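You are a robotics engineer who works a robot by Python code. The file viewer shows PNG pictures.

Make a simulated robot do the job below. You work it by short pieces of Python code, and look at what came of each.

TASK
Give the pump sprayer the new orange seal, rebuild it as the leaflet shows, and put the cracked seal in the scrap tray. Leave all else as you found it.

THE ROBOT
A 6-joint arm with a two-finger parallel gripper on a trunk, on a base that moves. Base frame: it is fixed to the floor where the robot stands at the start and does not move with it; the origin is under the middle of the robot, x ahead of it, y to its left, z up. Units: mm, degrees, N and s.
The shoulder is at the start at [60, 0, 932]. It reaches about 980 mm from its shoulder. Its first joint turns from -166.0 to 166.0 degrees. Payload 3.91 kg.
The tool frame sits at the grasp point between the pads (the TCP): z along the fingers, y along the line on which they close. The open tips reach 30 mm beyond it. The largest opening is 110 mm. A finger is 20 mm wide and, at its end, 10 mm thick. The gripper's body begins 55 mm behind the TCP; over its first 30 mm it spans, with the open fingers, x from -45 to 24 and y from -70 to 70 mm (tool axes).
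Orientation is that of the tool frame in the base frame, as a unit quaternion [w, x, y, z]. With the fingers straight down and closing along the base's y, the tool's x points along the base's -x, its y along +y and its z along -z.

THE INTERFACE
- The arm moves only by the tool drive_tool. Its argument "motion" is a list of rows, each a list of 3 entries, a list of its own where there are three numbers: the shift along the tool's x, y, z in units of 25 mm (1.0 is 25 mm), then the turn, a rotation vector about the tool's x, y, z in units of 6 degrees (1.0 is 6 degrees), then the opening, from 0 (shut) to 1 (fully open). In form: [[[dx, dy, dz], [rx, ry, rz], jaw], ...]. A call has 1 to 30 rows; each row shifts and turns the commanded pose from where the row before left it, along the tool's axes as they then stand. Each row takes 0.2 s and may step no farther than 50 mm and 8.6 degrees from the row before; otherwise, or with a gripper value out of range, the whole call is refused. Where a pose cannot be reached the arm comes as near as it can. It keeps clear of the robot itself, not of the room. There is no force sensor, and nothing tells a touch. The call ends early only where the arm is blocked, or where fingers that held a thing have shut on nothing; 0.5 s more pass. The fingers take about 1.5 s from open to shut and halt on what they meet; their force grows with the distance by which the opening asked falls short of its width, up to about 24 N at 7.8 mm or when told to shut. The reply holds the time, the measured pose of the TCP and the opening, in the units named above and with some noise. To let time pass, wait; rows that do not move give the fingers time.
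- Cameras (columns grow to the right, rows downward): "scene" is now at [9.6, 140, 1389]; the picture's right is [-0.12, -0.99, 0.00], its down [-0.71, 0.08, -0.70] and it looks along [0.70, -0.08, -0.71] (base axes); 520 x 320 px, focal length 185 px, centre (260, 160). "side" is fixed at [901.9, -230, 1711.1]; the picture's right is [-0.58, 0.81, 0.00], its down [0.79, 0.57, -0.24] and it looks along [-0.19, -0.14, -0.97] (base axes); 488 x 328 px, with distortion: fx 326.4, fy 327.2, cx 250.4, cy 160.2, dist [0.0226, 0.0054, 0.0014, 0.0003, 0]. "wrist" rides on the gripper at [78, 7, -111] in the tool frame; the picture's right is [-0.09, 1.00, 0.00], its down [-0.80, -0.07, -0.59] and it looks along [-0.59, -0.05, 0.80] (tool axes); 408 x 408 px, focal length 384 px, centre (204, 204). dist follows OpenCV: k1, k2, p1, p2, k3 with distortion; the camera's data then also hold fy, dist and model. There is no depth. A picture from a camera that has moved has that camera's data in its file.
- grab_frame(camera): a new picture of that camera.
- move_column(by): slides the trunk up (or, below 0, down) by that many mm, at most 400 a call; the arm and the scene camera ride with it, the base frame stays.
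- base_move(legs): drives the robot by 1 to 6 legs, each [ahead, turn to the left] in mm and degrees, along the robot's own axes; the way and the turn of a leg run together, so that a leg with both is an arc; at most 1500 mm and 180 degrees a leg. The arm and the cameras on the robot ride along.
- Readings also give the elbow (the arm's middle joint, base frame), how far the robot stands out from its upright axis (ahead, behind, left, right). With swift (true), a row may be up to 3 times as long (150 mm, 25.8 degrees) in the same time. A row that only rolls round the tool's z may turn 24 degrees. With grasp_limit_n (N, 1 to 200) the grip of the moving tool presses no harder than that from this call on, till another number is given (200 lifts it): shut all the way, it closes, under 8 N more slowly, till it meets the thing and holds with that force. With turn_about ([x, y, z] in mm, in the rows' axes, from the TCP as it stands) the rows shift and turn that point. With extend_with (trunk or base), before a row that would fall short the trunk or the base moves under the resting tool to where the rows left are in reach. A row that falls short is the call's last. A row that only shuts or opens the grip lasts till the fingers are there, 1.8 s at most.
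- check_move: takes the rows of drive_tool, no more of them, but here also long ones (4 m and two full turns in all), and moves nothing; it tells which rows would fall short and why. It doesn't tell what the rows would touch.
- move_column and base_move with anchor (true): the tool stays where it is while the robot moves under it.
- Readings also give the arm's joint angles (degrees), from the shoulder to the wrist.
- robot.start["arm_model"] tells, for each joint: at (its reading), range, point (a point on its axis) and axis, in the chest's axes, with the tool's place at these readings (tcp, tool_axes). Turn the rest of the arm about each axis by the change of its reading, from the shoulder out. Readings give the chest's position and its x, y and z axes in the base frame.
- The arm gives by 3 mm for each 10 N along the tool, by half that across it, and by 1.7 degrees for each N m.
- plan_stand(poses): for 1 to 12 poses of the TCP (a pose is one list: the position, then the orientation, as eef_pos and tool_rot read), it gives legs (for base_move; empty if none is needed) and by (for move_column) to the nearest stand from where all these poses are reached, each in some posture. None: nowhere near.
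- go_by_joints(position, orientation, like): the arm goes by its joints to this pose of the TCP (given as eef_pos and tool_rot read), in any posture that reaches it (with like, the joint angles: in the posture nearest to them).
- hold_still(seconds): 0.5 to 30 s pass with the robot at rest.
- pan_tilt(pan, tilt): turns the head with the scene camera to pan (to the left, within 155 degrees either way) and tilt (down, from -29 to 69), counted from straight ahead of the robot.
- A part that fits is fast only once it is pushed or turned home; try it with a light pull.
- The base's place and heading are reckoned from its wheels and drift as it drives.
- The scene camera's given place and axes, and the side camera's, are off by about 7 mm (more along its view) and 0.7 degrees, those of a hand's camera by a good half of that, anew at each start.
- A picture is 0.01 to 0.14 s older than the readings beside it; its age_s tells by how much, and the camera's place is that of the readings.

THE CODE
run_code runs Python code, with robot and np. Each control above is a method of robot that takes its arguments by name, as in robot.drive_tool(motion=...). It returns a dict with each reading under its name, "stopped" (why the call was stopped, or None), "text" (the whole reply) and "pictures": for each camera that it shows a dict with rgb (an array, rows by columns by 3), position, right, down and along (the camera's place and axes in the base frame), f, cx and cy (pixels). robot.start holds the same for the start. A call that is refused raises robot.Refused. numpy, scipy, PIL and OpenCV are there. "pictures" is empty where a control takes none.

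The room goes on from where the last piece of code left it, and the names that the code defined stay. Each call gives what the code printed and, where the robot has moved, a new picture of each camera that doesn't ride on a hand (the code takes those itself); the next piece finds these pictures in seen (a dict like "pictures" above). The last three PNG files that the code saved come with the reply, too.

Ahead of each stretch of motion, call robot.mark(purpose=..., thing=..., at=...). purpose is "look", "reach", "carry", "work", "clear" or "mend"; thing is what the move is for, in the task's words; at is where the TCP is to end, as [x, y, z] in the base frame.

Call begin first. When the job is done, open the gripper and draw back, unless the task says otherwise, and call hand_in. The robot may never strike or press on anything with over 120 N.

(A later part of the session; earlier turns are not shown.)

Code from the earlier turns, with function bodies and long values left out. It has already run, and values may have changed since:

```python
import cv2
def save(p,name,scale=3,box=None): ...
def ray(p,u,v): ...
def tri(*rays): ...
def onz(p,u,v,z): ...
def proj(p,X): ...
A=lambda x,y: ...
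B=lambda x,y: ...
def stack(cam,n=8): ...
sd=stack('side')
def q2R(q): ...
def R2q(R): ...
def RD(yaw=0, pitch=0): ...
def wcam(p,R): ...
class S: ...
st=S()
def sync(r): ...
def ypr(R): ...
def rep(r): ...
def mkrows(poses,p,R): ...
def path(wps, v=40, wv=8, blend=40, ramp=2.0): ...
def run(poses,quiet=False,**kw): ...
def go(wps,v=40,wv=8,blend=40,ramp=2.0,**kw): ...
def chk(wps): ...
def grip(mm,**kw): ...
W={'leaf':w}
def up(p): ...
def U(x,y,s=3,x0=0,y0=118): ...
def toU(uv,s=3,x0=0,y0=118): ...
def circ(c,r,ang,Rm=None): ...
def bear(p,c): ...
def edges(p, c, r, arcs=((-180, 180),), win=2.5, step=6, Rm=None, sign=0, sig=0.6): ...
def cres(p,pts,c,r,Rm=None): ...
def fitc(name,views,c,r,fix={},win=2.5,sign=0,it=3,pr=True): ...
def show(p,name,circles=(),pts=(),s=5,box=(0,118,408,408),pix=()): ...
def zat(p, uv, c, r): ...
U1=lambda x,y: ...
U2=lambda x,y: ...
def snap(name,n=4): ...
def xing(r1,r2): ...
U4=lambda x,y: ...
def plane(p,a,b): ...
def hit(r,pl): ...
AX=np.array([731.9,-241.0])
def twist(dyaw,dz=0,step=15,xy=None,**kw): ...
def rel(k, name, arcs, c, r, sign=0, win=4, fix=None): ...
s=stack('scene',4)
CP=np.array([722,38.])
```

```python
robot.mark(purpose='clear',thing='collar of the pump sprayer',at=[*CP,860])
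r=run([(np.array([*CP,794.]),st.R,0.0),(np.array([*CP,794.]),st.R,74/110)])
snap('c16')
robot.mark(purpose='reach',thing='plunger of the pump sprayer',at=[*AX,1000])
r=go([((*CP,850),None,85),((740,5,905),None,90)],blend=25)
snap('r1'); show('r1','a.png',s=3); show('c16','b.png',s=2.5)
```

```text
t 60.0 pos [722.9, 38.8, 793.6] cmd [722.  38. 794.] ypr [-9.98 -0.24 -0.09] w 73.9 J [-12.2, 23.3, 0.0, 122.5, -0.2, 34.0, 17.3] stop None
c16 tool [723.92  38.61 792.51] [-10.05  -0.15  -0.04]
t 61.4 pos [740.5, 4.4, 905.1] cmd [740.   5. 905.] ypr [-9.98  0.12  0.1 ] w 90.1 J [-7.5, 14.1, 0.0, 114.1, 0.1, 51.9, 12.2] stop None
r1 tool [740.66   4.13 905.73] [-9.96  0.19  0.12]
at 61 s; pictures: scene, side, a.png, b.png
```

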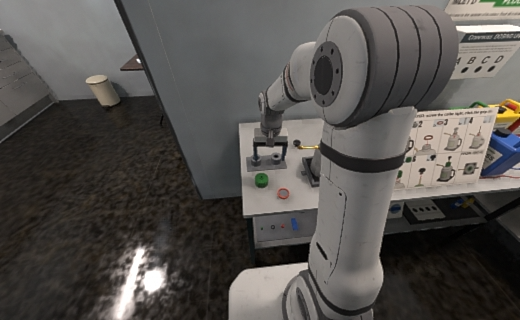

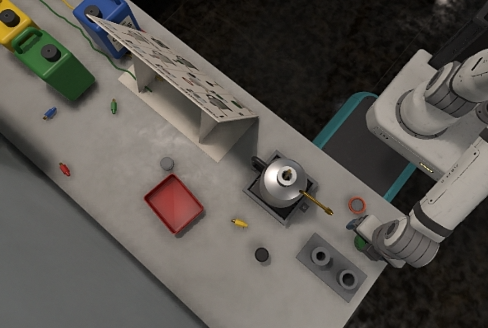

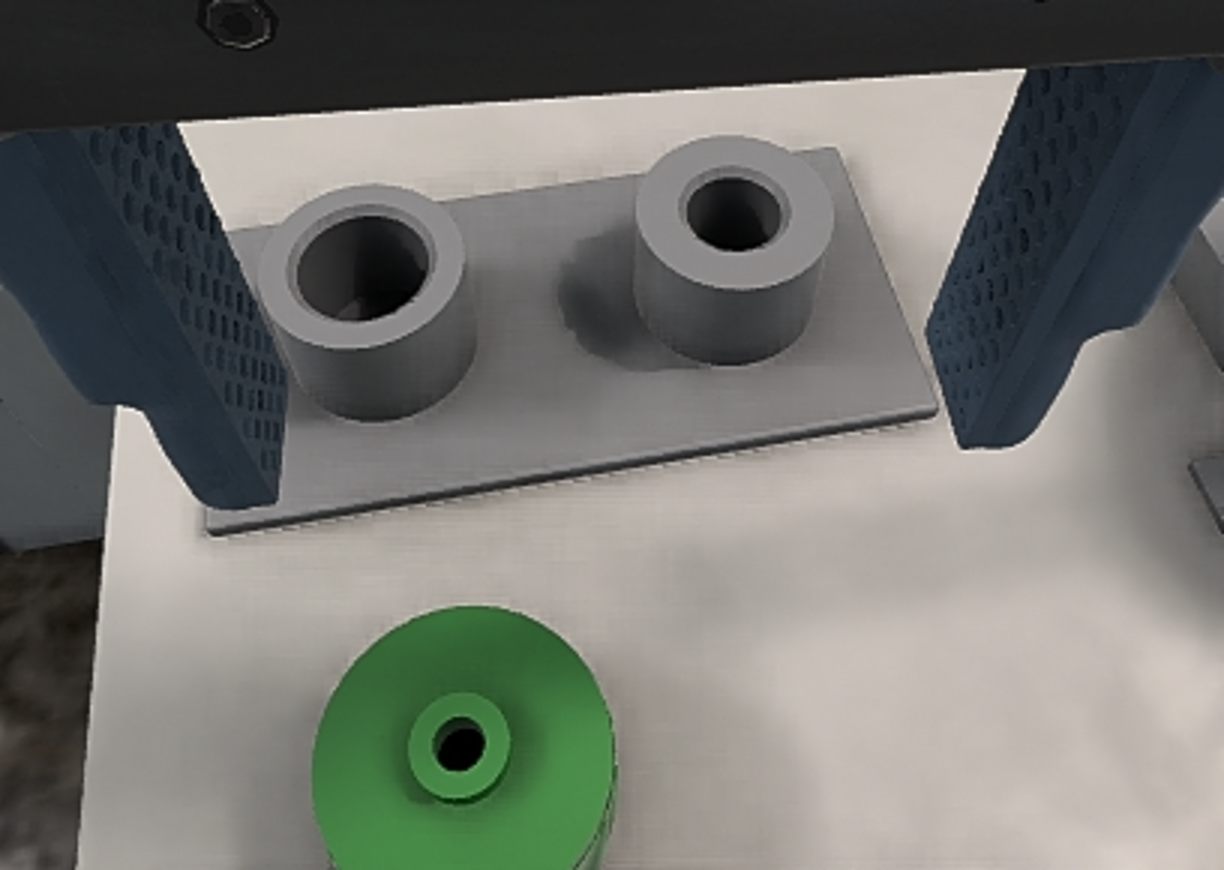

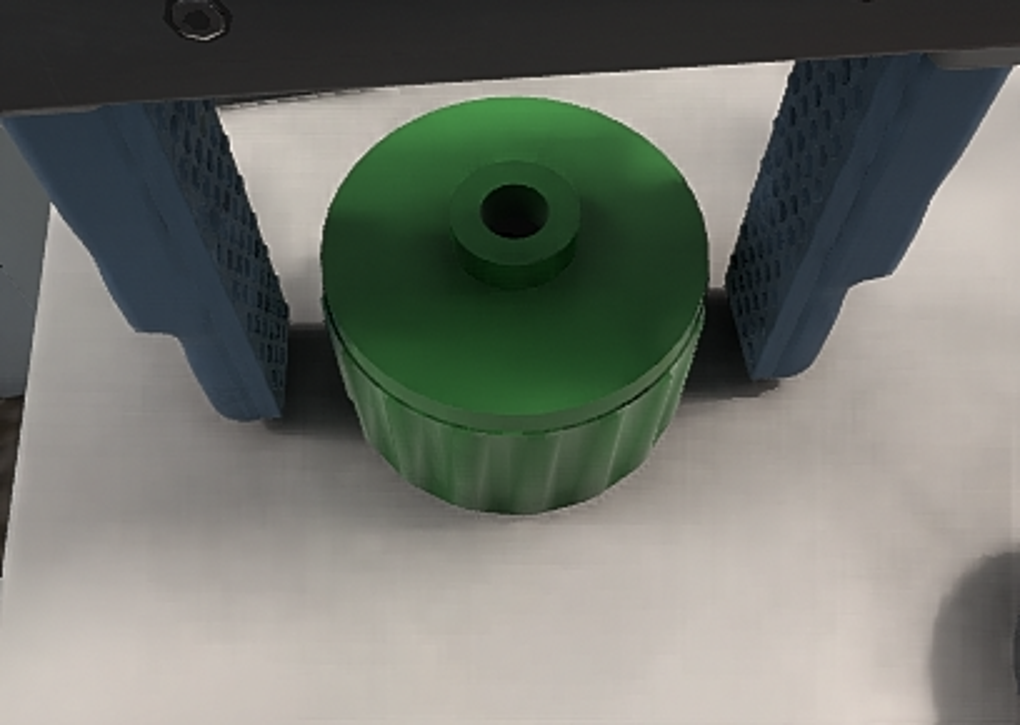

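```python
a=tri(ray(W['r1'],*U(735,209)),ray(W['k1'],*U(195,544))); print(a)
cR=fitc('cupR',{'r1':[(-180,180)],'k1':[(-140,140)]},a[0],23)
cL=fitc('cupL',{'r1':[(-60,240)]},onz(W['r1'],*U(363,263),cR[2]),23,fix={'z':cR[2]})
hR=fitc('holeR',{'r1':[(60,300)]},(*cR[:2],cR[2]-1.5),11,fix={'z':cR[2]-1.5},sign=1)
hL=fitc('holeL',{'r1':[(60,300)]},(*cL[:2],cR[2]-1.5),15,fix={'z':cR[2]-1.5},sign=1)
print('cup foot',zat(W['r1'],U(728,365),cR,cR[3]),zat(W['r1'],U(380,421),cL,cL[3]))
print('plate corner',tri(ray(W['r1'],*U(835,147)),ray(W['k1'],*U(353,558)),ray(W['k2'],*U(112,603)),ray(W['c14'],*U(150,547))))
rel('r1','collar_top',[(60,300)],(*CP,792),27.75); rel('c16','collar_top',[(-160,-110),(-60,60),(110,160)],(*W['c16']['p'][:2],791),27.75)
fl=fitc('flange',{'c14':[(-90,60)]},(*AX,942),23.5,fix={'z':942})
bo=fitc('bore',{'c14':[(-90,90)]},(*AX,941),12,fix={'z':941},sign=1)
show('r1','a.png',[cR,cL,hR,hL],box=(70,150,330,290));show('k1','b.png',[cR,cL],s=8,box=(0,260,130,370));show('c14','c.png',[fl,bo],s=10,box=(155,305,255,395))
```

```text
(array([828.1, -50.3, 796.6]), [0.1, 0.1])
cupR [828.43 -50.33 796.36  24.18] n 106 med 0.2
cupL [835.96  40.11 796.36  24.14] n 49 med 0.18
holeR [827.88 -50.11 794.86  11.62] n 40 med 0.15
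holeL [835.4   40.13 794.86  15.56] n 40 med 0.11
cup foot 762.3 762.4
plate corner (array([867.9, -97.7, 762.4]), [0.2, 1.0, 0.9, 0.3])
r1 collar_top world [722.61  37.59 791.46  27.75] tool [ 23.19  29.6  114.41] n 37
c16 collar_top world [721.54  38.74 793.59  27.75] tool [ 2.36 -0.28 -1.08] n 35
flange [ 731.69 -241.95  942.     23.05] n 24 med 0.16
bore [ 731.48 -241.67  941.     11.61] n 30 med 0.14
at 61 s; pictures: a.png, b.png, c.png
```

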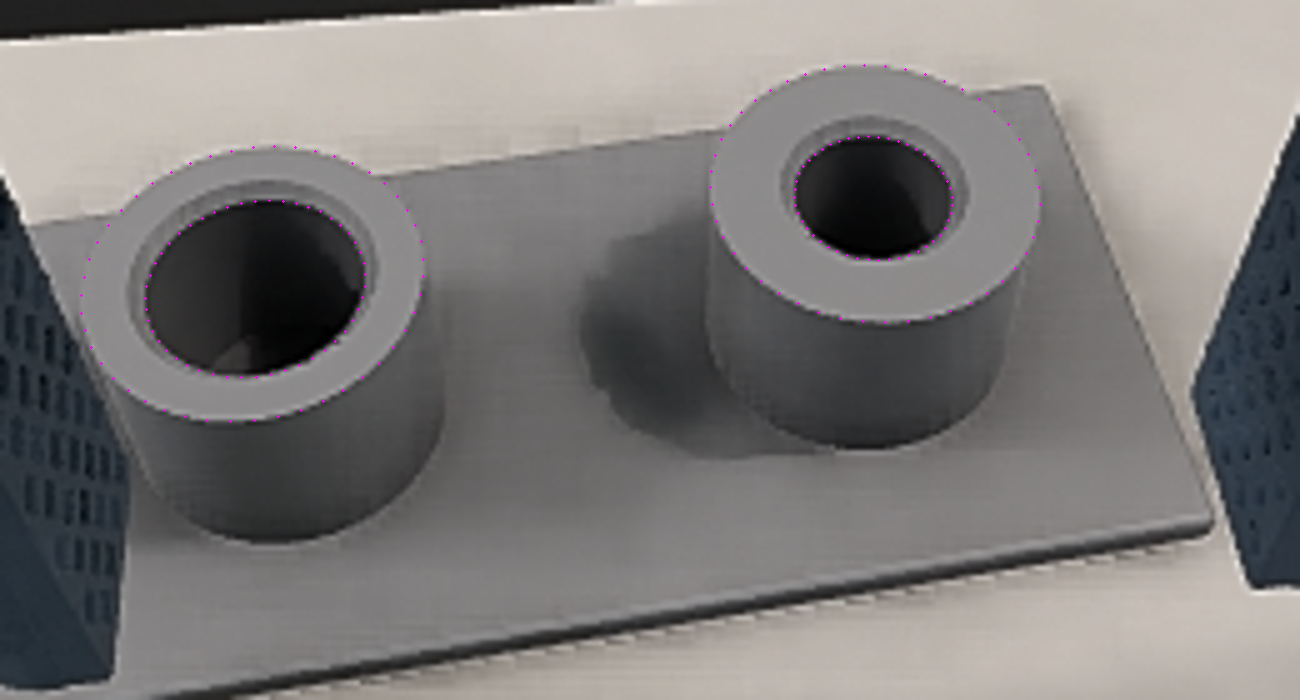

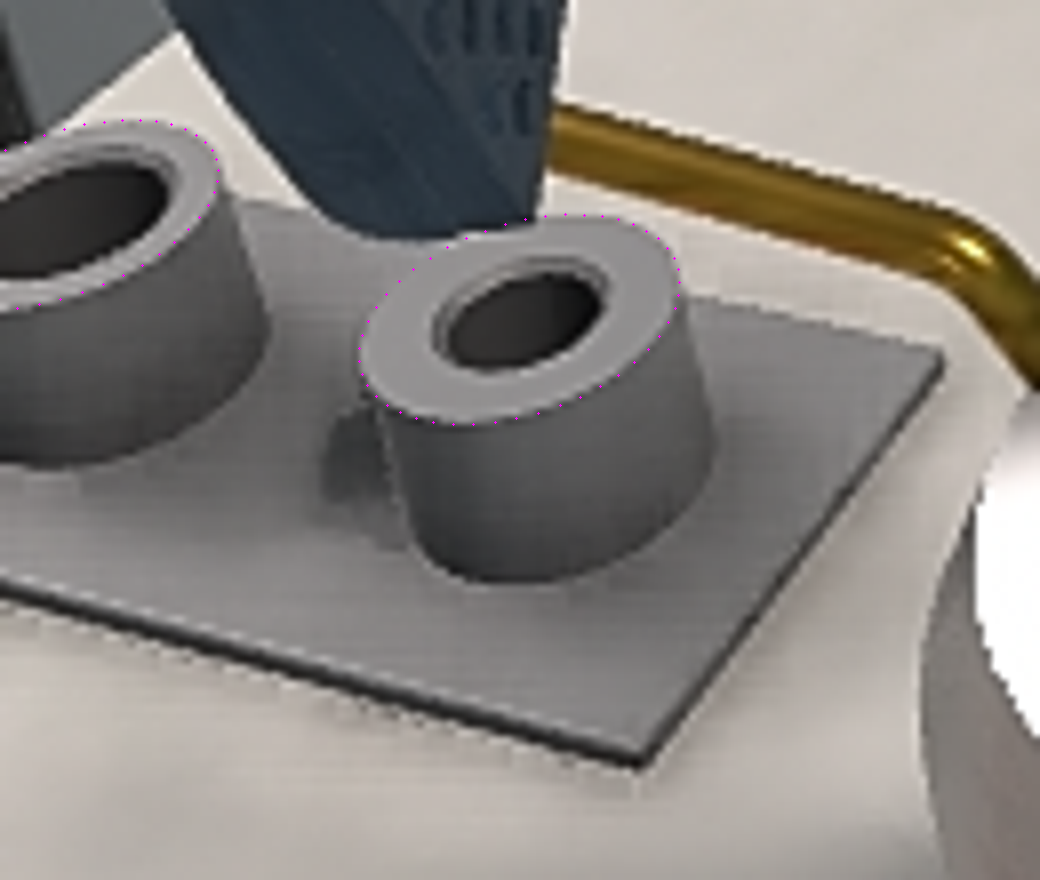

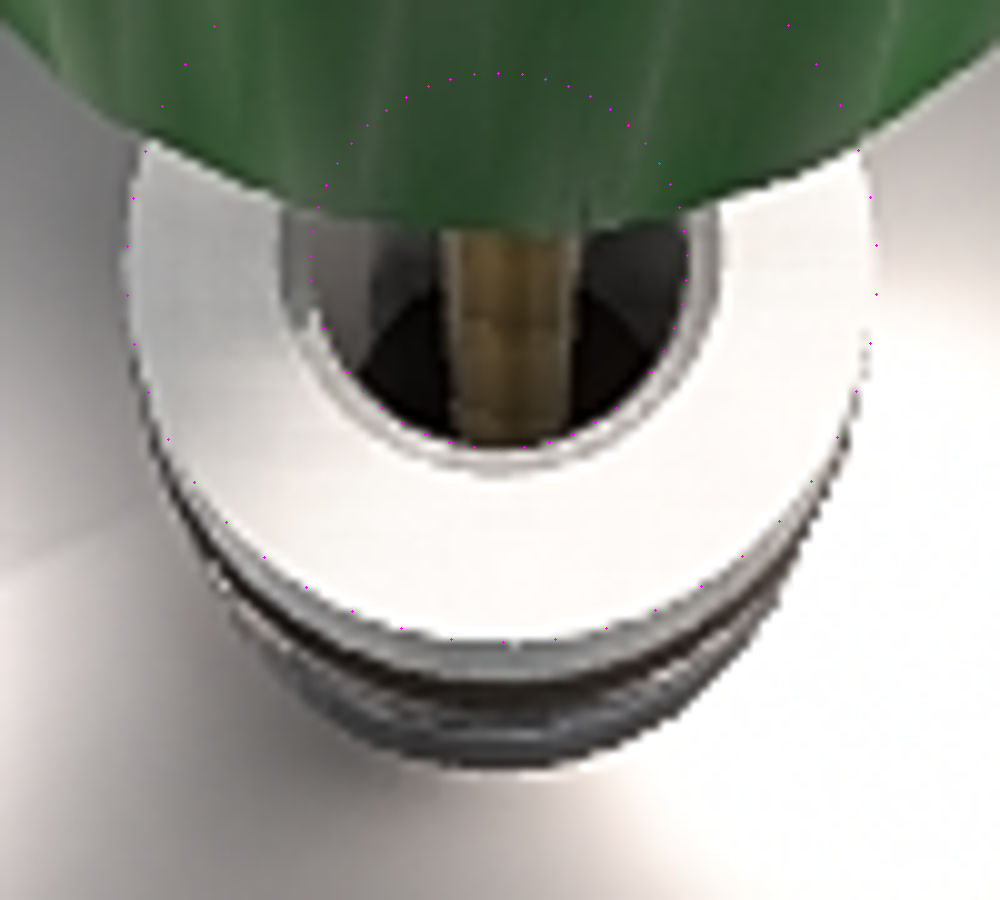

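```python
robot.mark(purpose='reach',thing='plunger of the pump sprayer',at=[*AX,992])
r=go([((738,-30,1040),None,60),((*AX,1062),None,36),((*AX,1025),None,36,25)],blend=60)
snap('p1')
fl=fitc('flange',{'p1':[(-170,60)]},(*AX,942),23.1,fix={'z':942})
show('p1','a.png',[fl],s=7,box=(130,220,280,390),pts=[(*AX,993)])
s=stack('scene',4); save(s,'b.png',8,(290,80,380,195))
```

```text
t 64.2 pos [728.1, -240.9, 1024.5] cmd [ 731.9 -241.  1025. ] ypr [-10.1   -0.23   0.02] w 36.7 J [22.2, 13.3, 0.0, 95.1, 0.0, 71.5, -17.4] stop None
p1 tool [ 731.56 -241.25 1025.44] [-9.87 -0.03 -0.01]
flange [ 732.36 -242.98  942.     23.73] n 28 med 0.24
at 64 s; pictures: scene, side, a.png, b.png
```

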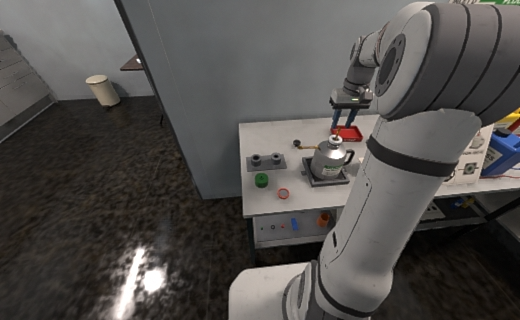

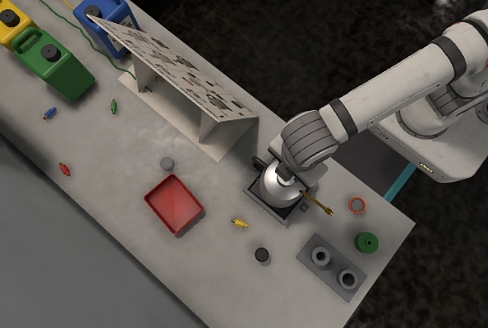

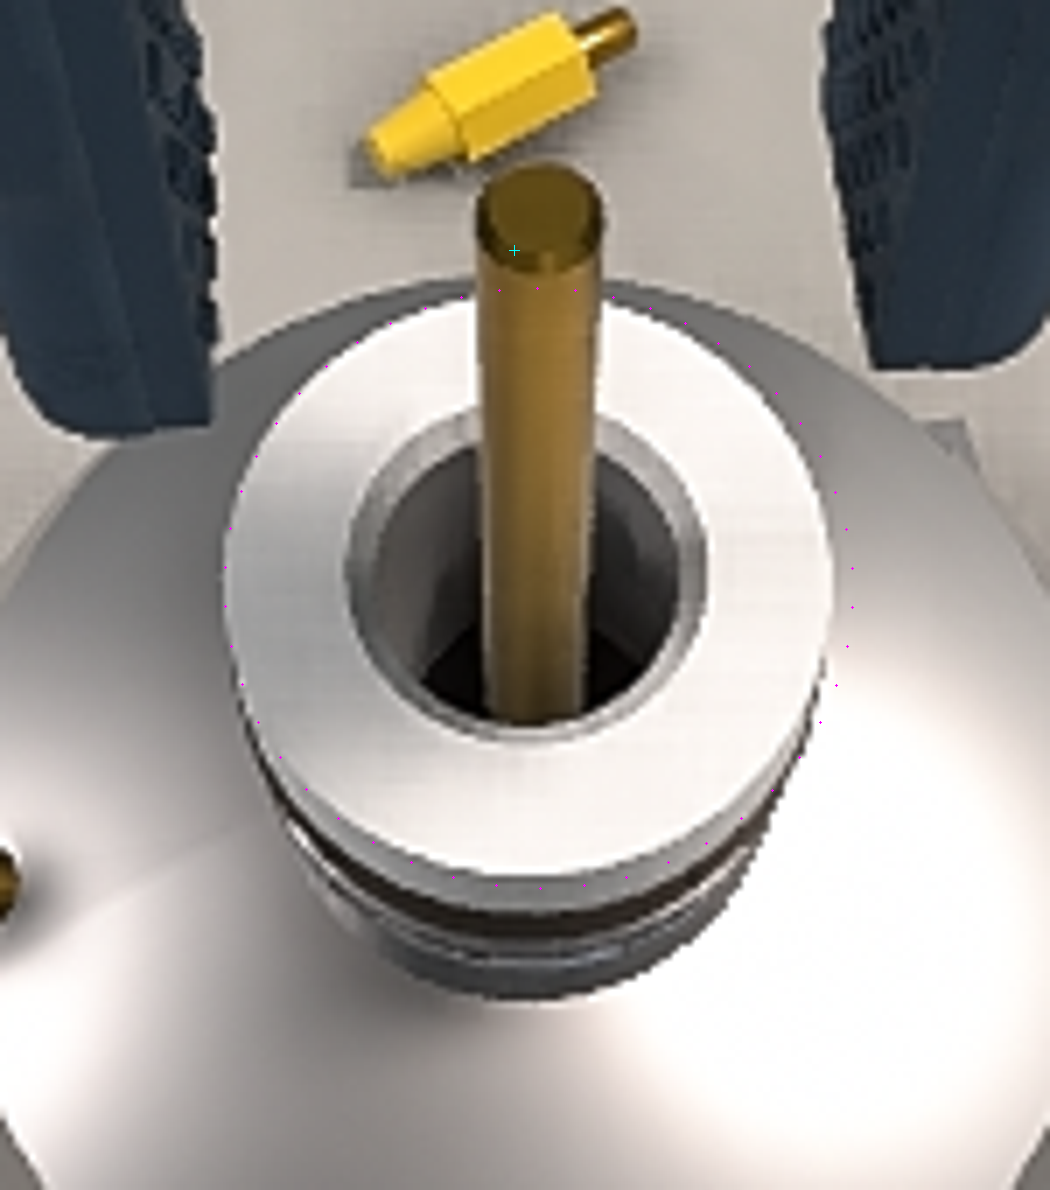

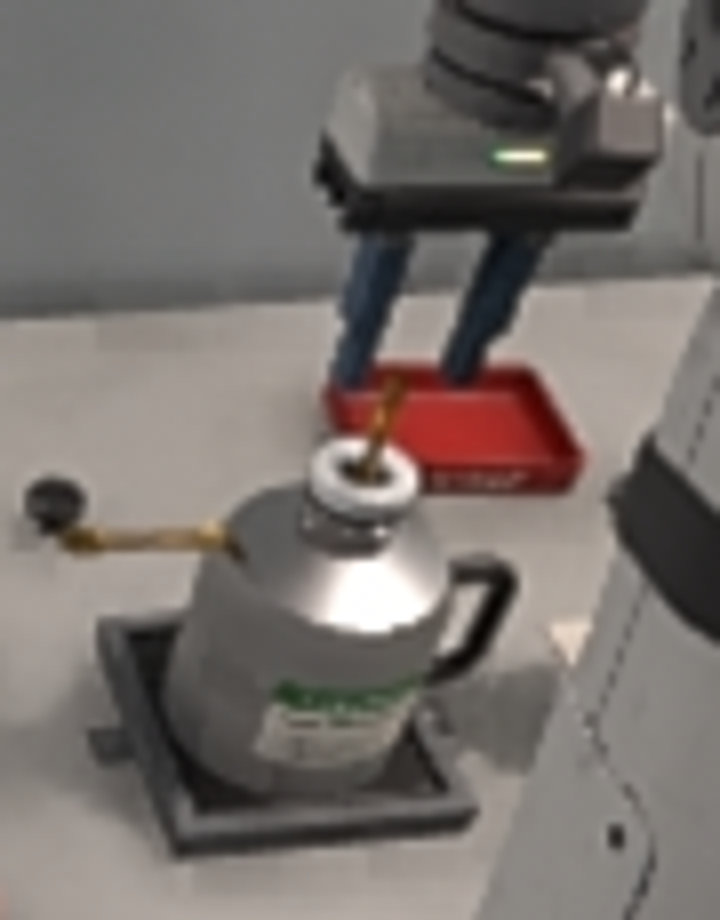

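```python
U7=lambda x,y:U(x,y,7,130,220)
print('rod top',tri(ray(W['p1'],*U7(540,208)),ray(W['c1'],*U(573,94,5,90,180))))
fl=fitc('flange',{'p1':[(-160,60),(110,160)]},(732.8,-242.3,942),23.0,fix={'z':942},sign=-1)
bo=fitc('borech',{'p1':[(-150,150)]},fl[:3],13.6,fix={'z':942},sign=1,win=1.5)
for n,uv in [('flange bot',(530,912)),('seal bot',(530,943)),('neck foot',(532,1001))]: print(n,zat(W['p1'],U7(*uv),fl,23))
r=go([((732.5,-241.8,992),None,22)],v=16)
r=grip(0)
snap('p2'); show('p2','a.png',[fl],s=5,box=(110,150,300,390))
```

```text
rod top (array([ 732.8, -242.2,  996.1]), [0.6, 0.6])
flange [ 732.76 -242.22  942.     23.04] n 43 med 0.19
borech [ 732.78 -242.19  942.     13.76] n 49 med 0.11
flange bot 933.0
seal bot 924.8
neck foot 908.1
t 65.3 pos [729.9, -242.0, 991.1] cmd [ 732.5 -241.8  992. ] ypr [-10.1   -0.12  -0.1 ] w 23.9 J [22.2, 14.8, 0.0, 98.4, -0.1, 66.8, -17.4] stop None
t 66.1 pos [730.2, -242.0, 990.8] cmd [ 732.5 -241.8  992. ] ypr [-10.1   -0.12  -0.1 ] w 7.0 J [22.2, 14.8, 0.0, 98.4, -0.1, 66.7, -17.4] stop None
p2 tool [ 731.97 -240.45  993.05] [-10.03  -0.03  -0.11]
at 66 s; pictures: scene, side, a.png
```

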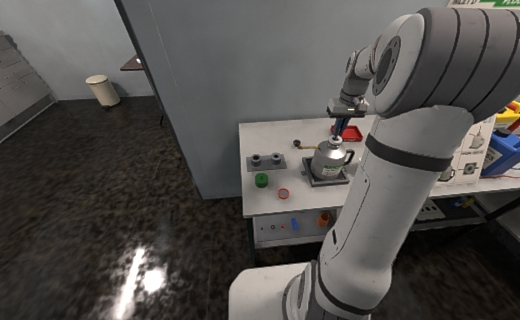

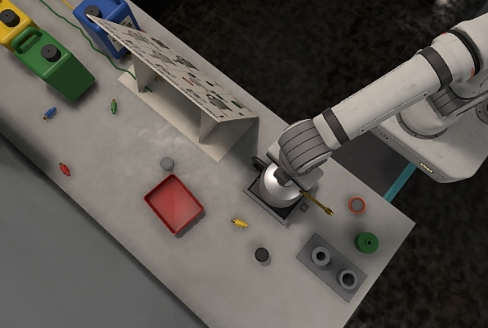

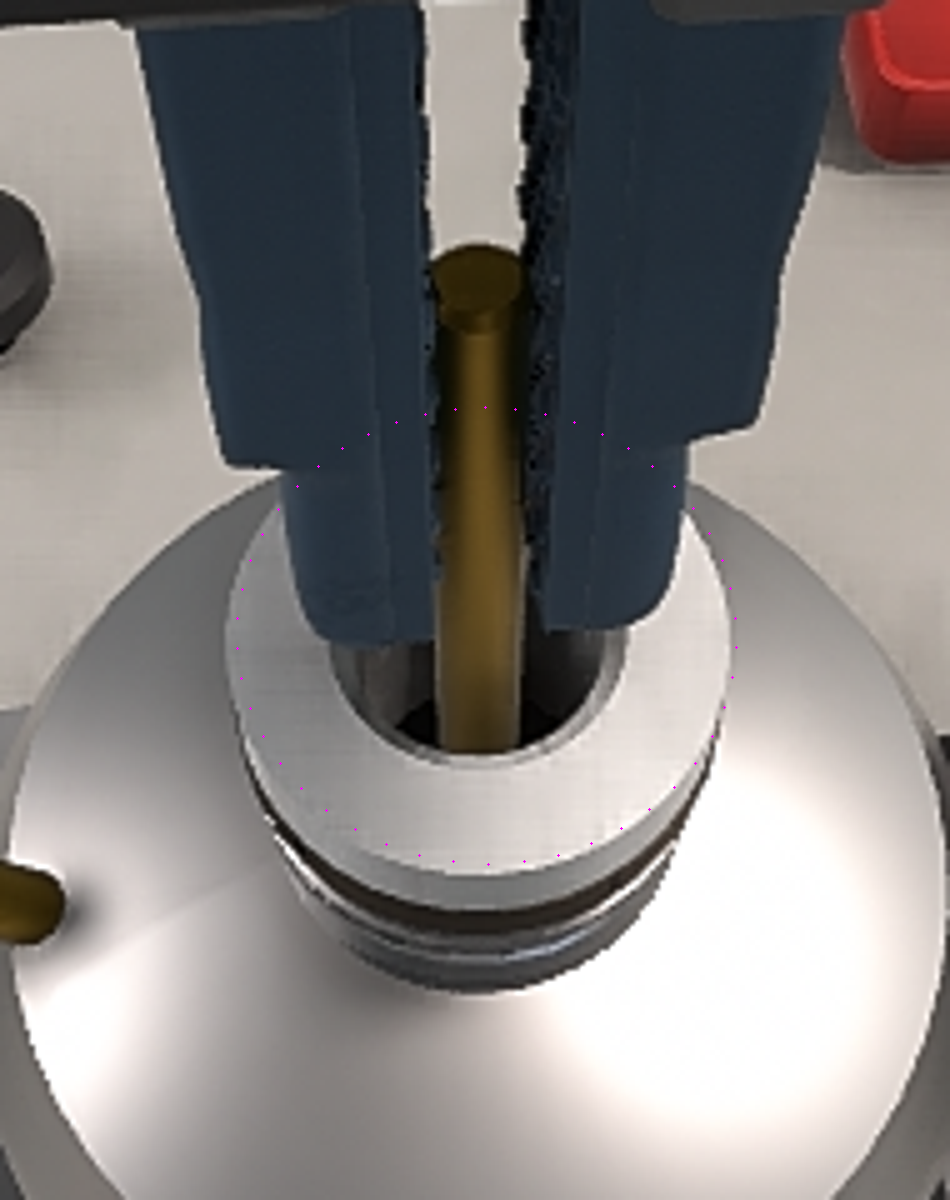

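```python
x,tP=rel('p2','flange',[(-110,110)],(731.8,-241.5,942),23.04,sign=0,win=3)
print('piston top far edge',zat(W['p1'],U7(475,628),fl,-10.8),zat(W['c14'],U(440,290,10,155,305),(731.6,-241.8),-10.8))
robot.mark(purpose='carry',thing='plunger of the pump sprayer',at=[828.2,-50.2,880])
r=go([((732.5,-241.8,1100),)],v=22)
snap('p3'); show('p3','a.png',[fl],s=8,box=(150,260,260,400))
s=stack('scene',4); sP=s; save(s,'b.png',10,(300,80,380,165))
```

```text
p2 flange world [ 731.74 -241.09  943.07   23.04] tool [ 0.14 -0.57 49.98] n 35
piston top far edge 903.9 903.3
t 68.0 pos [731.9, -242.8, 1100.1] cmd [ 732.5 -241.8 1100. ] ypr [-1.01e+01 -1.10e-01  1.00e-02] w 7.1 J [22.4, 12.4, 0.0, 84.7, 0.0, 82.9, -17.6] stop None
p3 tool [ 732.96 -242.02 1100.73] [-9.87  0.04  0.1 ]
at 68 s; pictures: scene, side, a.png, b.png
```

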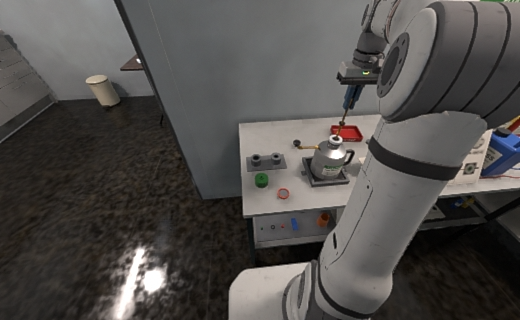

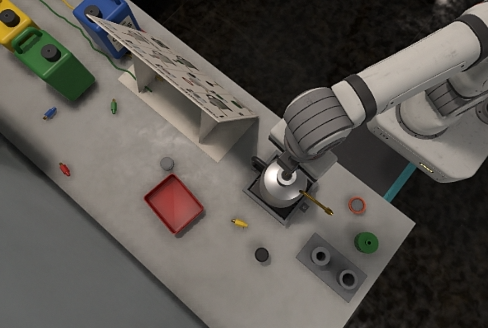

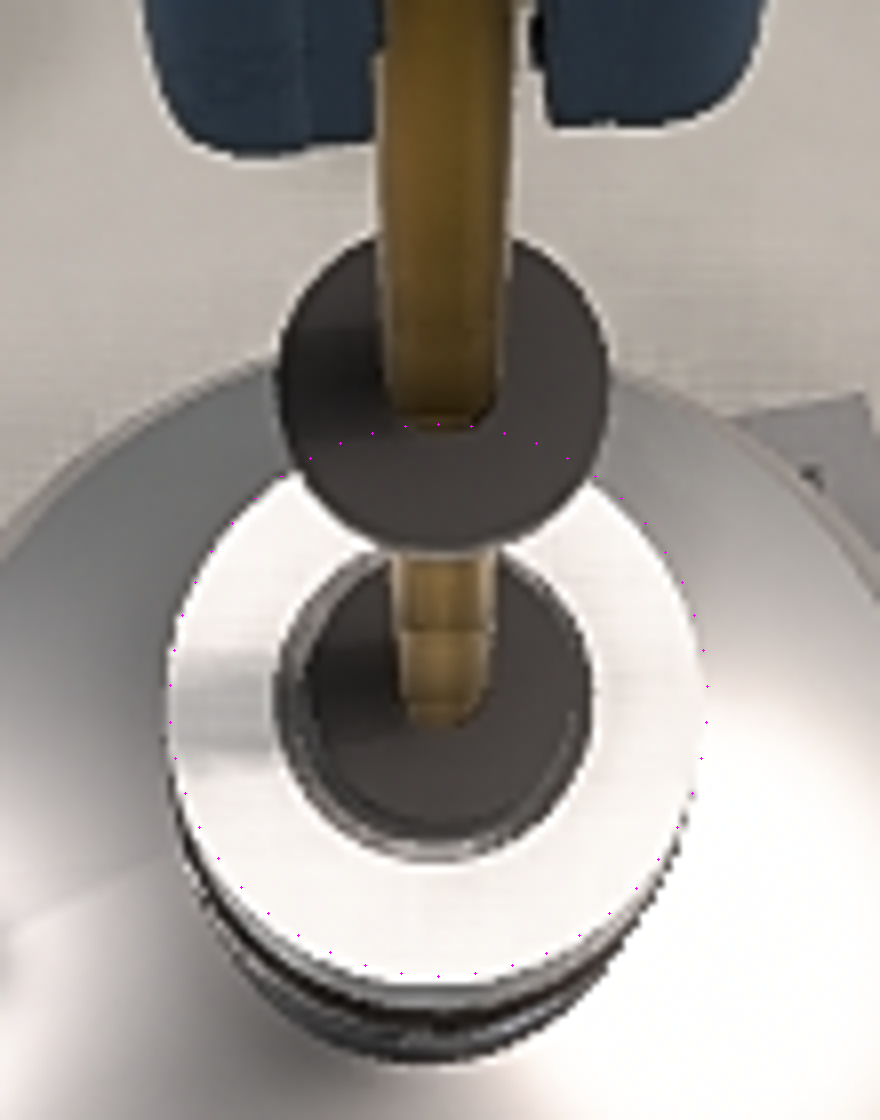

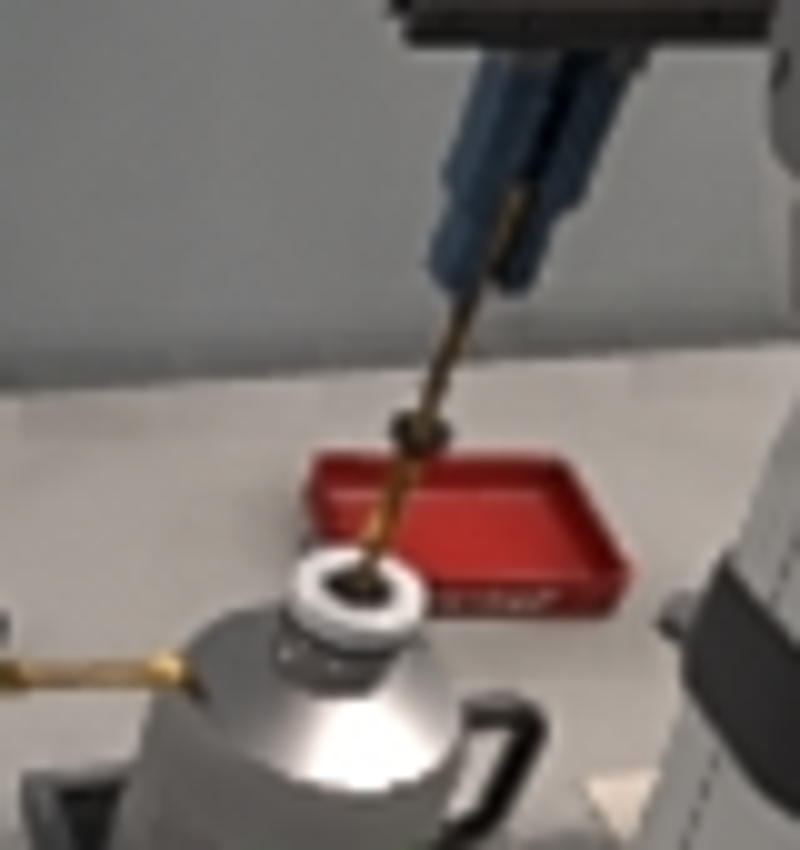

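```python
r=go([((732.5,-241.8,1145),)],v=20)
snap('p4'); 
U8=lambda x,y:U(x,y,8,150,260)
pz=W['p4']['p']
print(pz[2]-zat(W['p4'],U8(444,386),pz,0),pz[2]-zat(W['p4'],U8(444,688),pz,0))
d1,t1=rel('p4','disc',[(-150,-70),(70,150)],pz+[0,0,-88],11,fix={'z':pz[2]-89},sign=1)
show('p4','a.png',[fl,d1],s=8,box=(150,260,260,408))
s=stack('scene',4); sP2=s; save(s,'b.png',10,(300,70,380,165))
```

```text
t 69.2 pos [731.0, -241.6, 1145.4] cmd [ 732.5 -241.8 1145. ] ypr [-10.1   -0.12  -0.1 ] w 7.1 J [22.3, 12.6, 0.0, 77.5, -0.1, 89.9, -17.5] stop None
p4 tool [ 731.23 -241.33 1145.48] [-9.93  0.02 -0.06]
90.58162581776742 159.4816258177675
p4 disc world [ 731.09 -242.13 1056.48   11.25] tool [-3.0e-02 -7.1e-01  8.9e+01] n 26
at 69 s; pictures: scene, side, a.png, b.png
```

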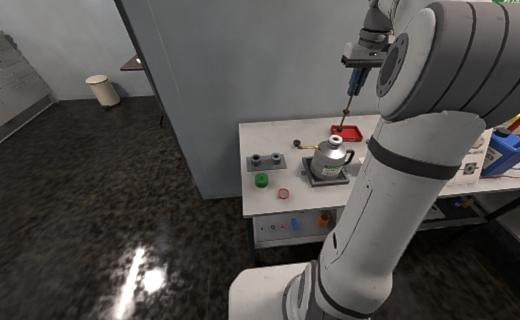

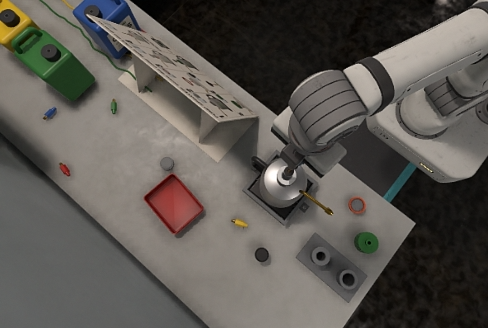

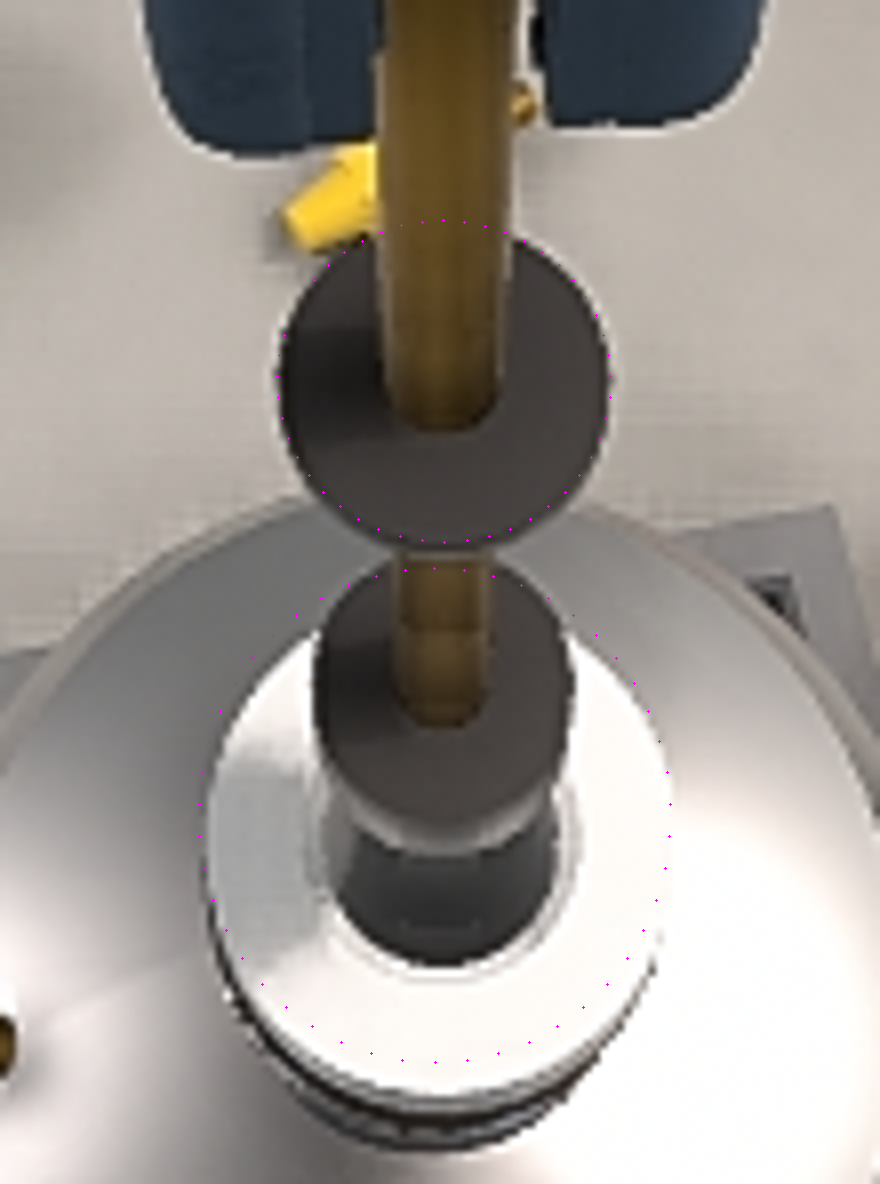

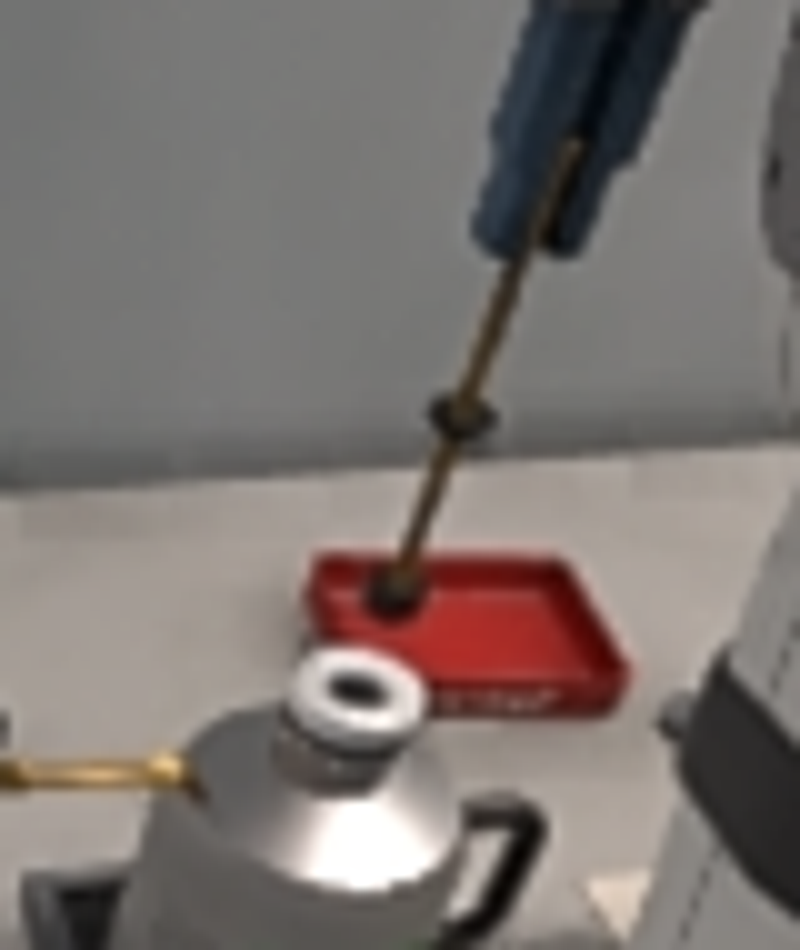

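```python
print('piston bottom',pz[2]-zat(W['p4'],U8(444,853),pz,11.2),'top edge',pz[2]-zat(W['p4'],U8(444,823),pz,11.2))
d2,t2=rel('p4','piston',[(-150,150)],pz+[0,0,-159.5],11,fix={'z':pz[2]-159.5},sign=1)
robot.mark(purpose='carry',thing='plunger of the pump sprayer',at=[828.2,-49.7,935])
r=go([((785,-135,1140),),((828.2,-49.7,1070),),((828.2,-49.7,977),None,None,28)],blend=60)
snap('p5')
pz=W['p5']['p']
d2,t2=rel('p5','piston',[(-150,150)],pz+[0,0,-159.5],11,fix={'z':pz[2]-159.5},sign=1)
c2,tc2=rel('p5','cupR',[(-140,140)],cR[:3],24.15,fix={'z':796.4},win=3.5)
show('p5','a.png',[c2,d2],s=8,box=(150,260,260,408))
```

```text
piston bottom 169.08162581776753 top edge 159.18162581776755
p4 piston world [ 730.83 -242.34  985.98   11.62] tool [  0.16  -0.88 159.5 ] n 49
t 71.7 pos [828.2, -50.0, 977.1] cmd [828.2 -49.7 977. ] ypr [-10.1   -0.12  -0.1 ] w 7.1 J [-1.3, 21.2, 0.0, 91.4, -0.1, 67.4, 6.1] stop None
p5 tool [828.25 -50.49 978.48] [-9.89  0.08  0.02]
p5 piston world [827.76 -51.19 818.98  11.67] tool [ 1.200e-01 -8.300e-01  1.595e+02] n 47
p5 cupR world [827.03 -49.31 796.4   24.19] tool [  1.13   0.89 182.08] n 44
at 72 s; pictures: scene, side, a.png
```

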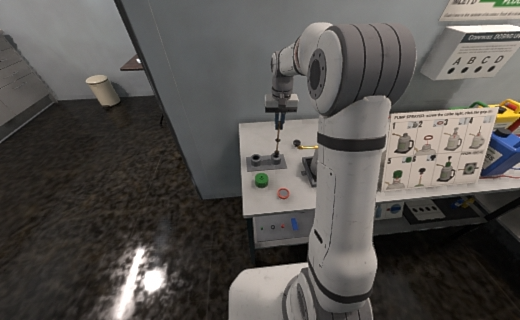

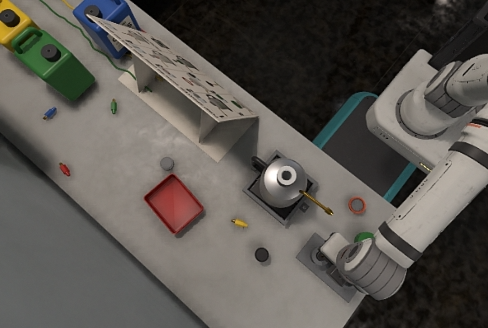

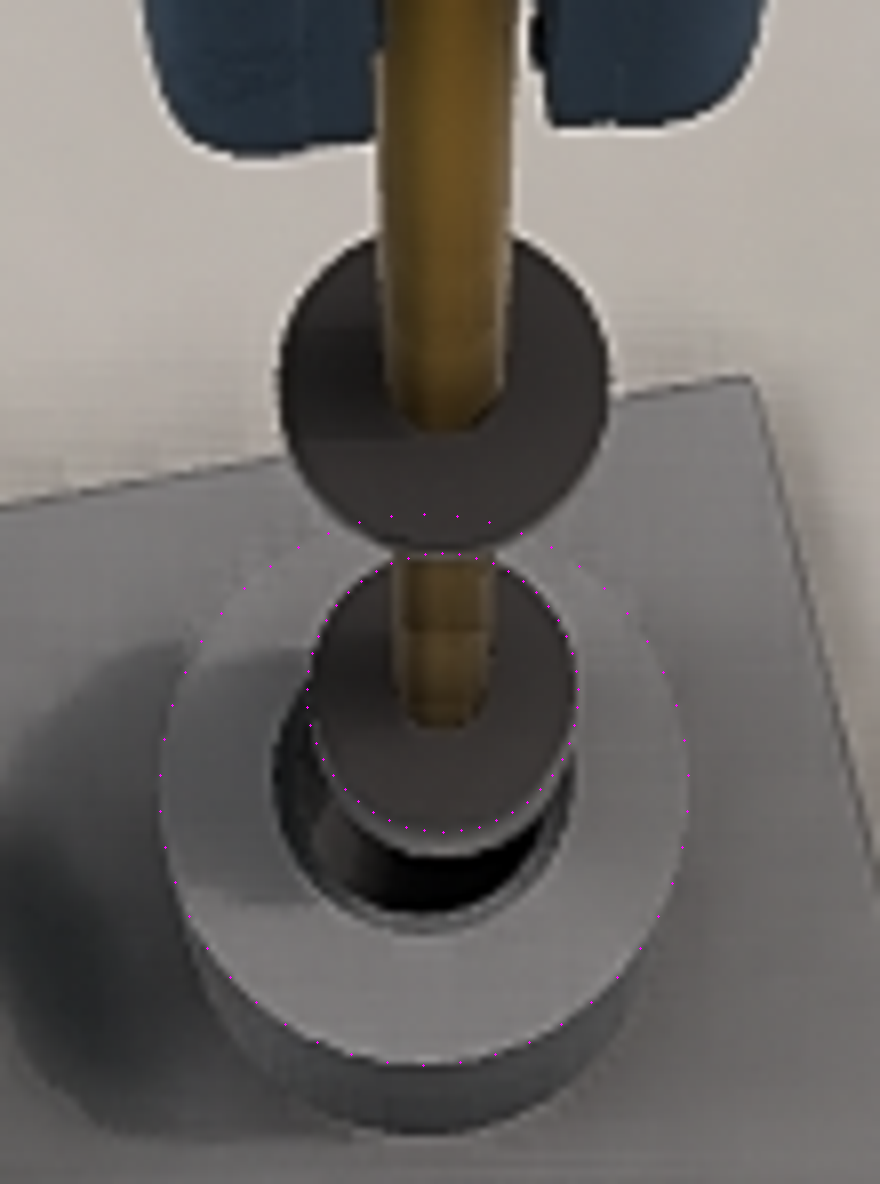

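```python
PR=np.array([827.5,-47.7])
r=go([((*PR,972),None,None,3),((*PR,958),None,None,4),((*PR,940),None,None,8)],blend=0,ramp=1)
snap('p6')
pz=W['p6']['p']
d2,t2=rel('p6','disc',[(-150,-70),(70,150)],pz+[0,0,-89],11,fix={'z':pz[2]-89},sign=1)
c2,tc2=rel('p6','cupR',[(-130,130)],cR[:3],24.15,fix={'z':796.4},win=3.5)
show('p6','a.png',[c2,d2],s=8,box=(150,260,260,408))
```

```text
t 73.8 pos [828.8, -47.9, 941.2] cmd [827.5 -47.7 940. ] ypr [-10.1   -0.12  -0.1 ] w 7.1 J [-1.6, 23.1, 0.0, 94.6, -0.1, 62.4, 6.4] stop None
p6 tool [828.09 -48.69 941.05] [-9.98  0.04 -0.01]
p6 disc world [827.8  -49.51 852.05  11.32] tool [ 8.0e-02 -8.3e-01  8.9e+01] n 28
p6 cupR world [826.47 -49.52 796.4   24.2 ] tool [  1.35  -1.06 144.65] n 43
at 74 s; pictures: scene, side, a.png
```

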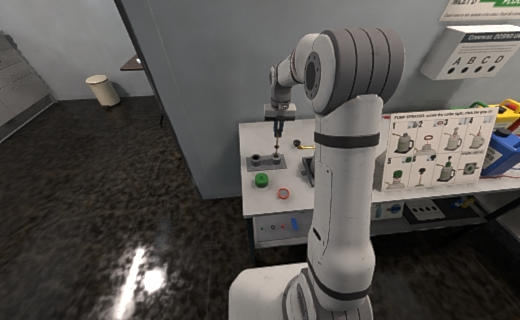

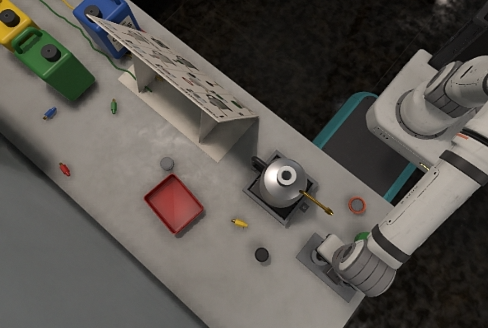

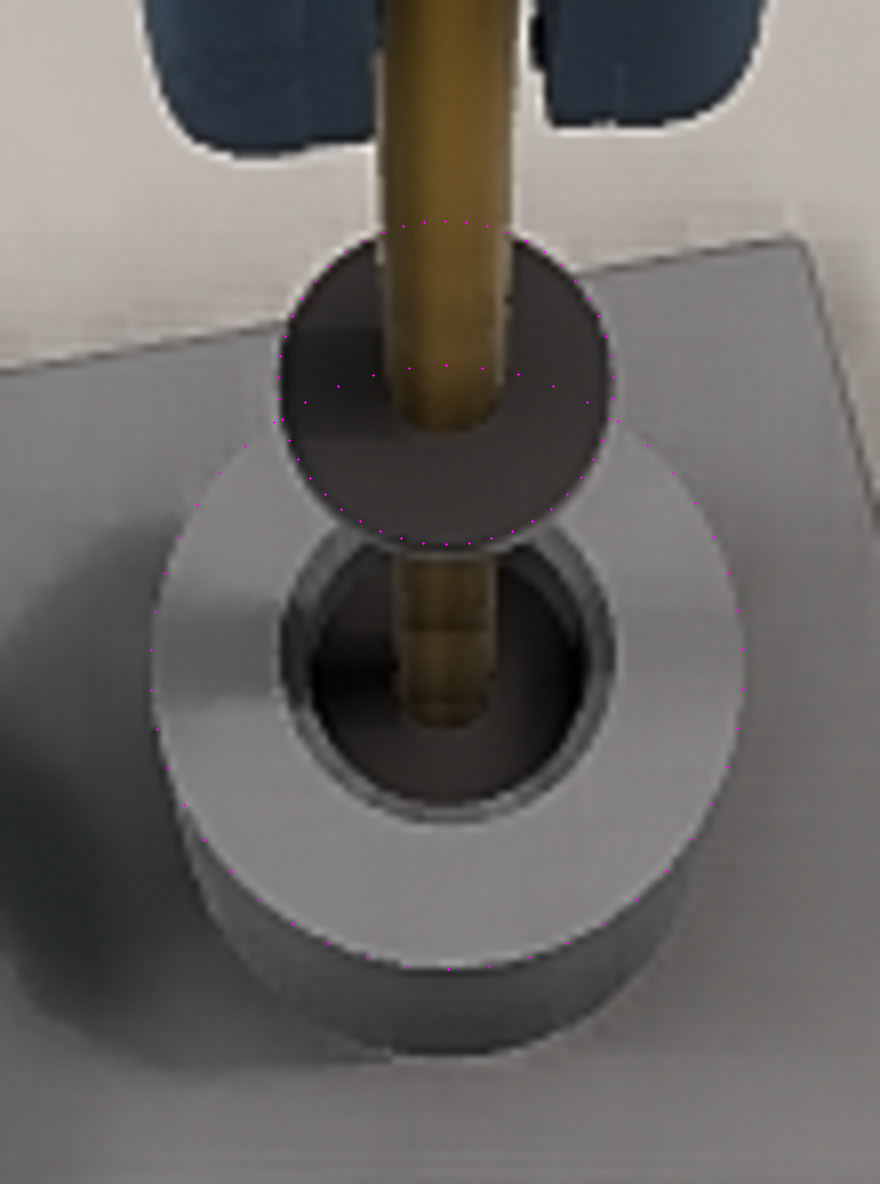

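```python
PR=np.array([826.8,-47.7])
r=go([((*PR,930),)],v=4,ramp=1)
snap('p7')
def track(k0,k1,uv,h=9):
    # sub-pixel shift of a patch between two hand pictures (raw px)
    a=cv2.cvtColor(W[k0]['rgb'],cv2.COLOR_RGB2GRAY);b=cv2.cvtColor(W[k1]['rgb'],cv2.COLOR_RGB2GRAY)
    x,y=int(uv[0]),int(uv[1]); m=20
    x0,y0=max(x-h-m,0),max(y-h-m,0)
    res=cv2.matchTemplate(b[y0:y+h+m+1,x0:x+h+m+1],a[y-h:y+h+1,x-h:x+h+1],cv2.TM_CCOEFF_NORMED)
    j,i=np.unravel_index(res.argmax(),res.shape)
    sub=lambda l,c,r:0.5*(l-r)/(l-2*c+r)
    return np.array([i+x0-(x-h)+sub(*res[j,i-1:i+2]),j+y0-(y-h)+sub(*res[j-1:j+2,i])])
uv=np.array(U8(800,240)); d=track('p6','p7',uv); X=onz(W['p6'],*uv,762.3)
c=dict(W['p6']); c['position']=c['position']+[-.7,0,-10]; print(d,'if free',proj(c,X)-uv)
show('p7','a.png',s=5,box=(110,150,300,390))
```

```text
t 75.0 pos [827.3, -49.6, 932.3] cmd [826.8 -47.7 930. ] ypr [-10.1   -0.23   0.02] w 7.1 J [-1.5, 23.3, 0.0, 95.7, 0.0, 60.9, 6.3] stop None
p7 tool [827.14 -48.52 932.57] [-9.98 -0.06  0.14]
[-0.45126703  6.27635416] if free [-0.85778169  6.10873595]
at 75 s; pictures: scene, side, a.png
```

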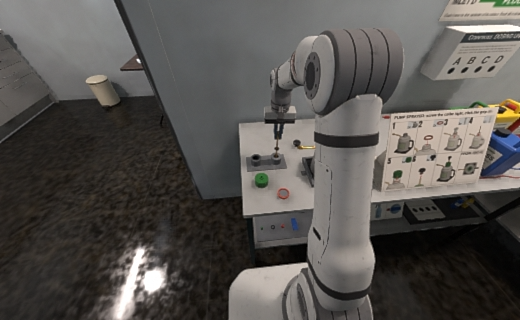

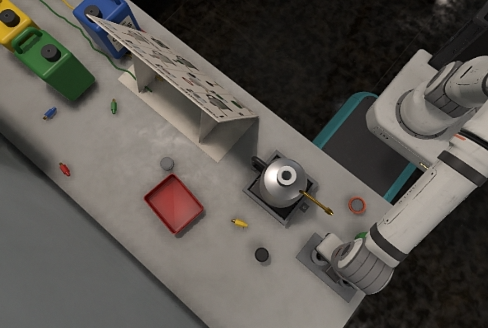

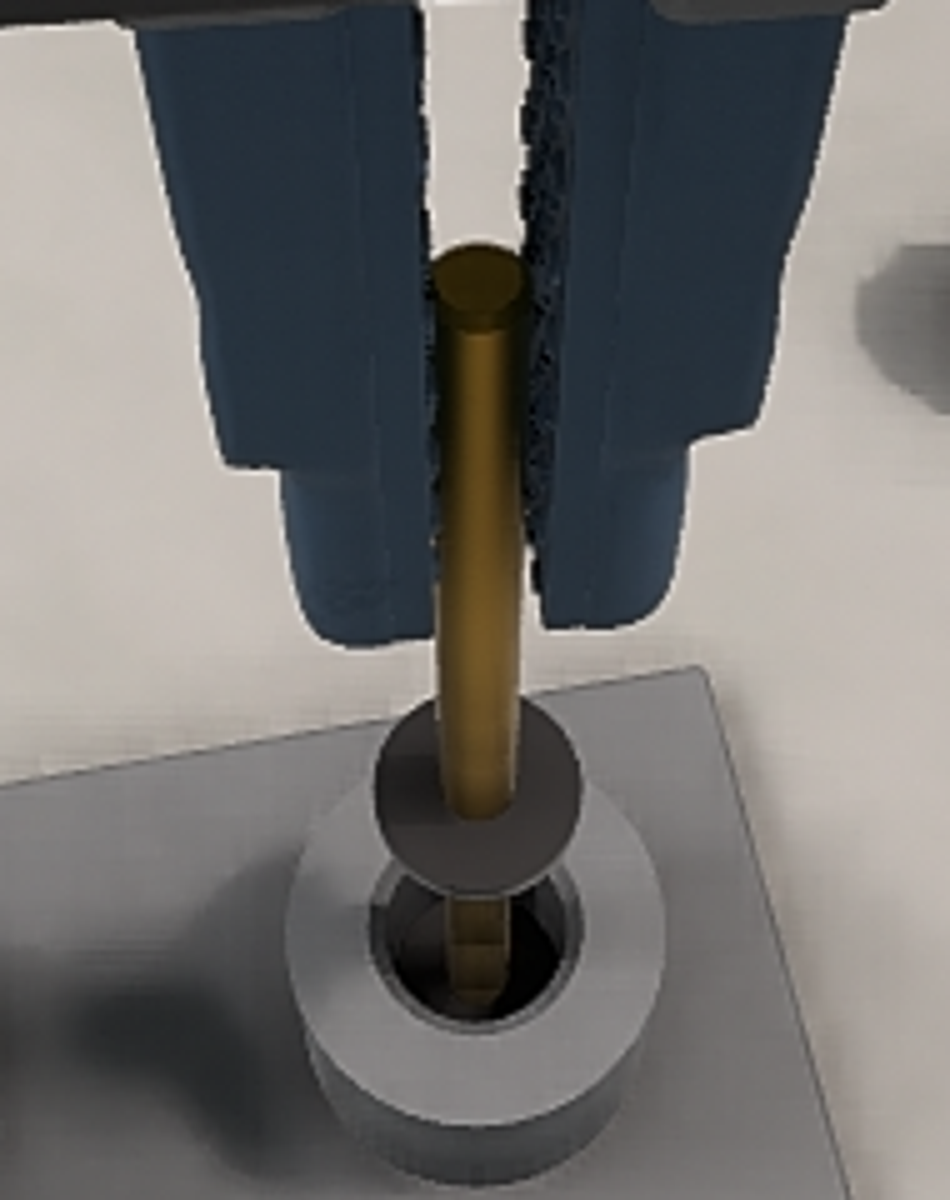

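```python
robot.mark(purpose='clear',thing='plunger of the pump sprayer',at=[*PR,1000])
r=run([(np.array([*PR,929.]),st.R,0.0),(np.array([*PR,929.]),st.R,34/110)])
snap('p8'); show('p8','a.png',s=5,box=(110,150,300,390))
```

```text
t 76.1 pos [826.0, -48.0, 931.1] cmd [826.8 -47.7 929. ] ypr [-10.1   -0.12  -0.1 ] w 34.4 J [-1.6, 23.5, 0.0, 95.7, -0.2, 60.8, 6.4] stop None
p8 tool [828.12 -48.44 930.63] [-9.94  0.06 -0.12]
at 76 s; pictures: scene, side, a.png
```

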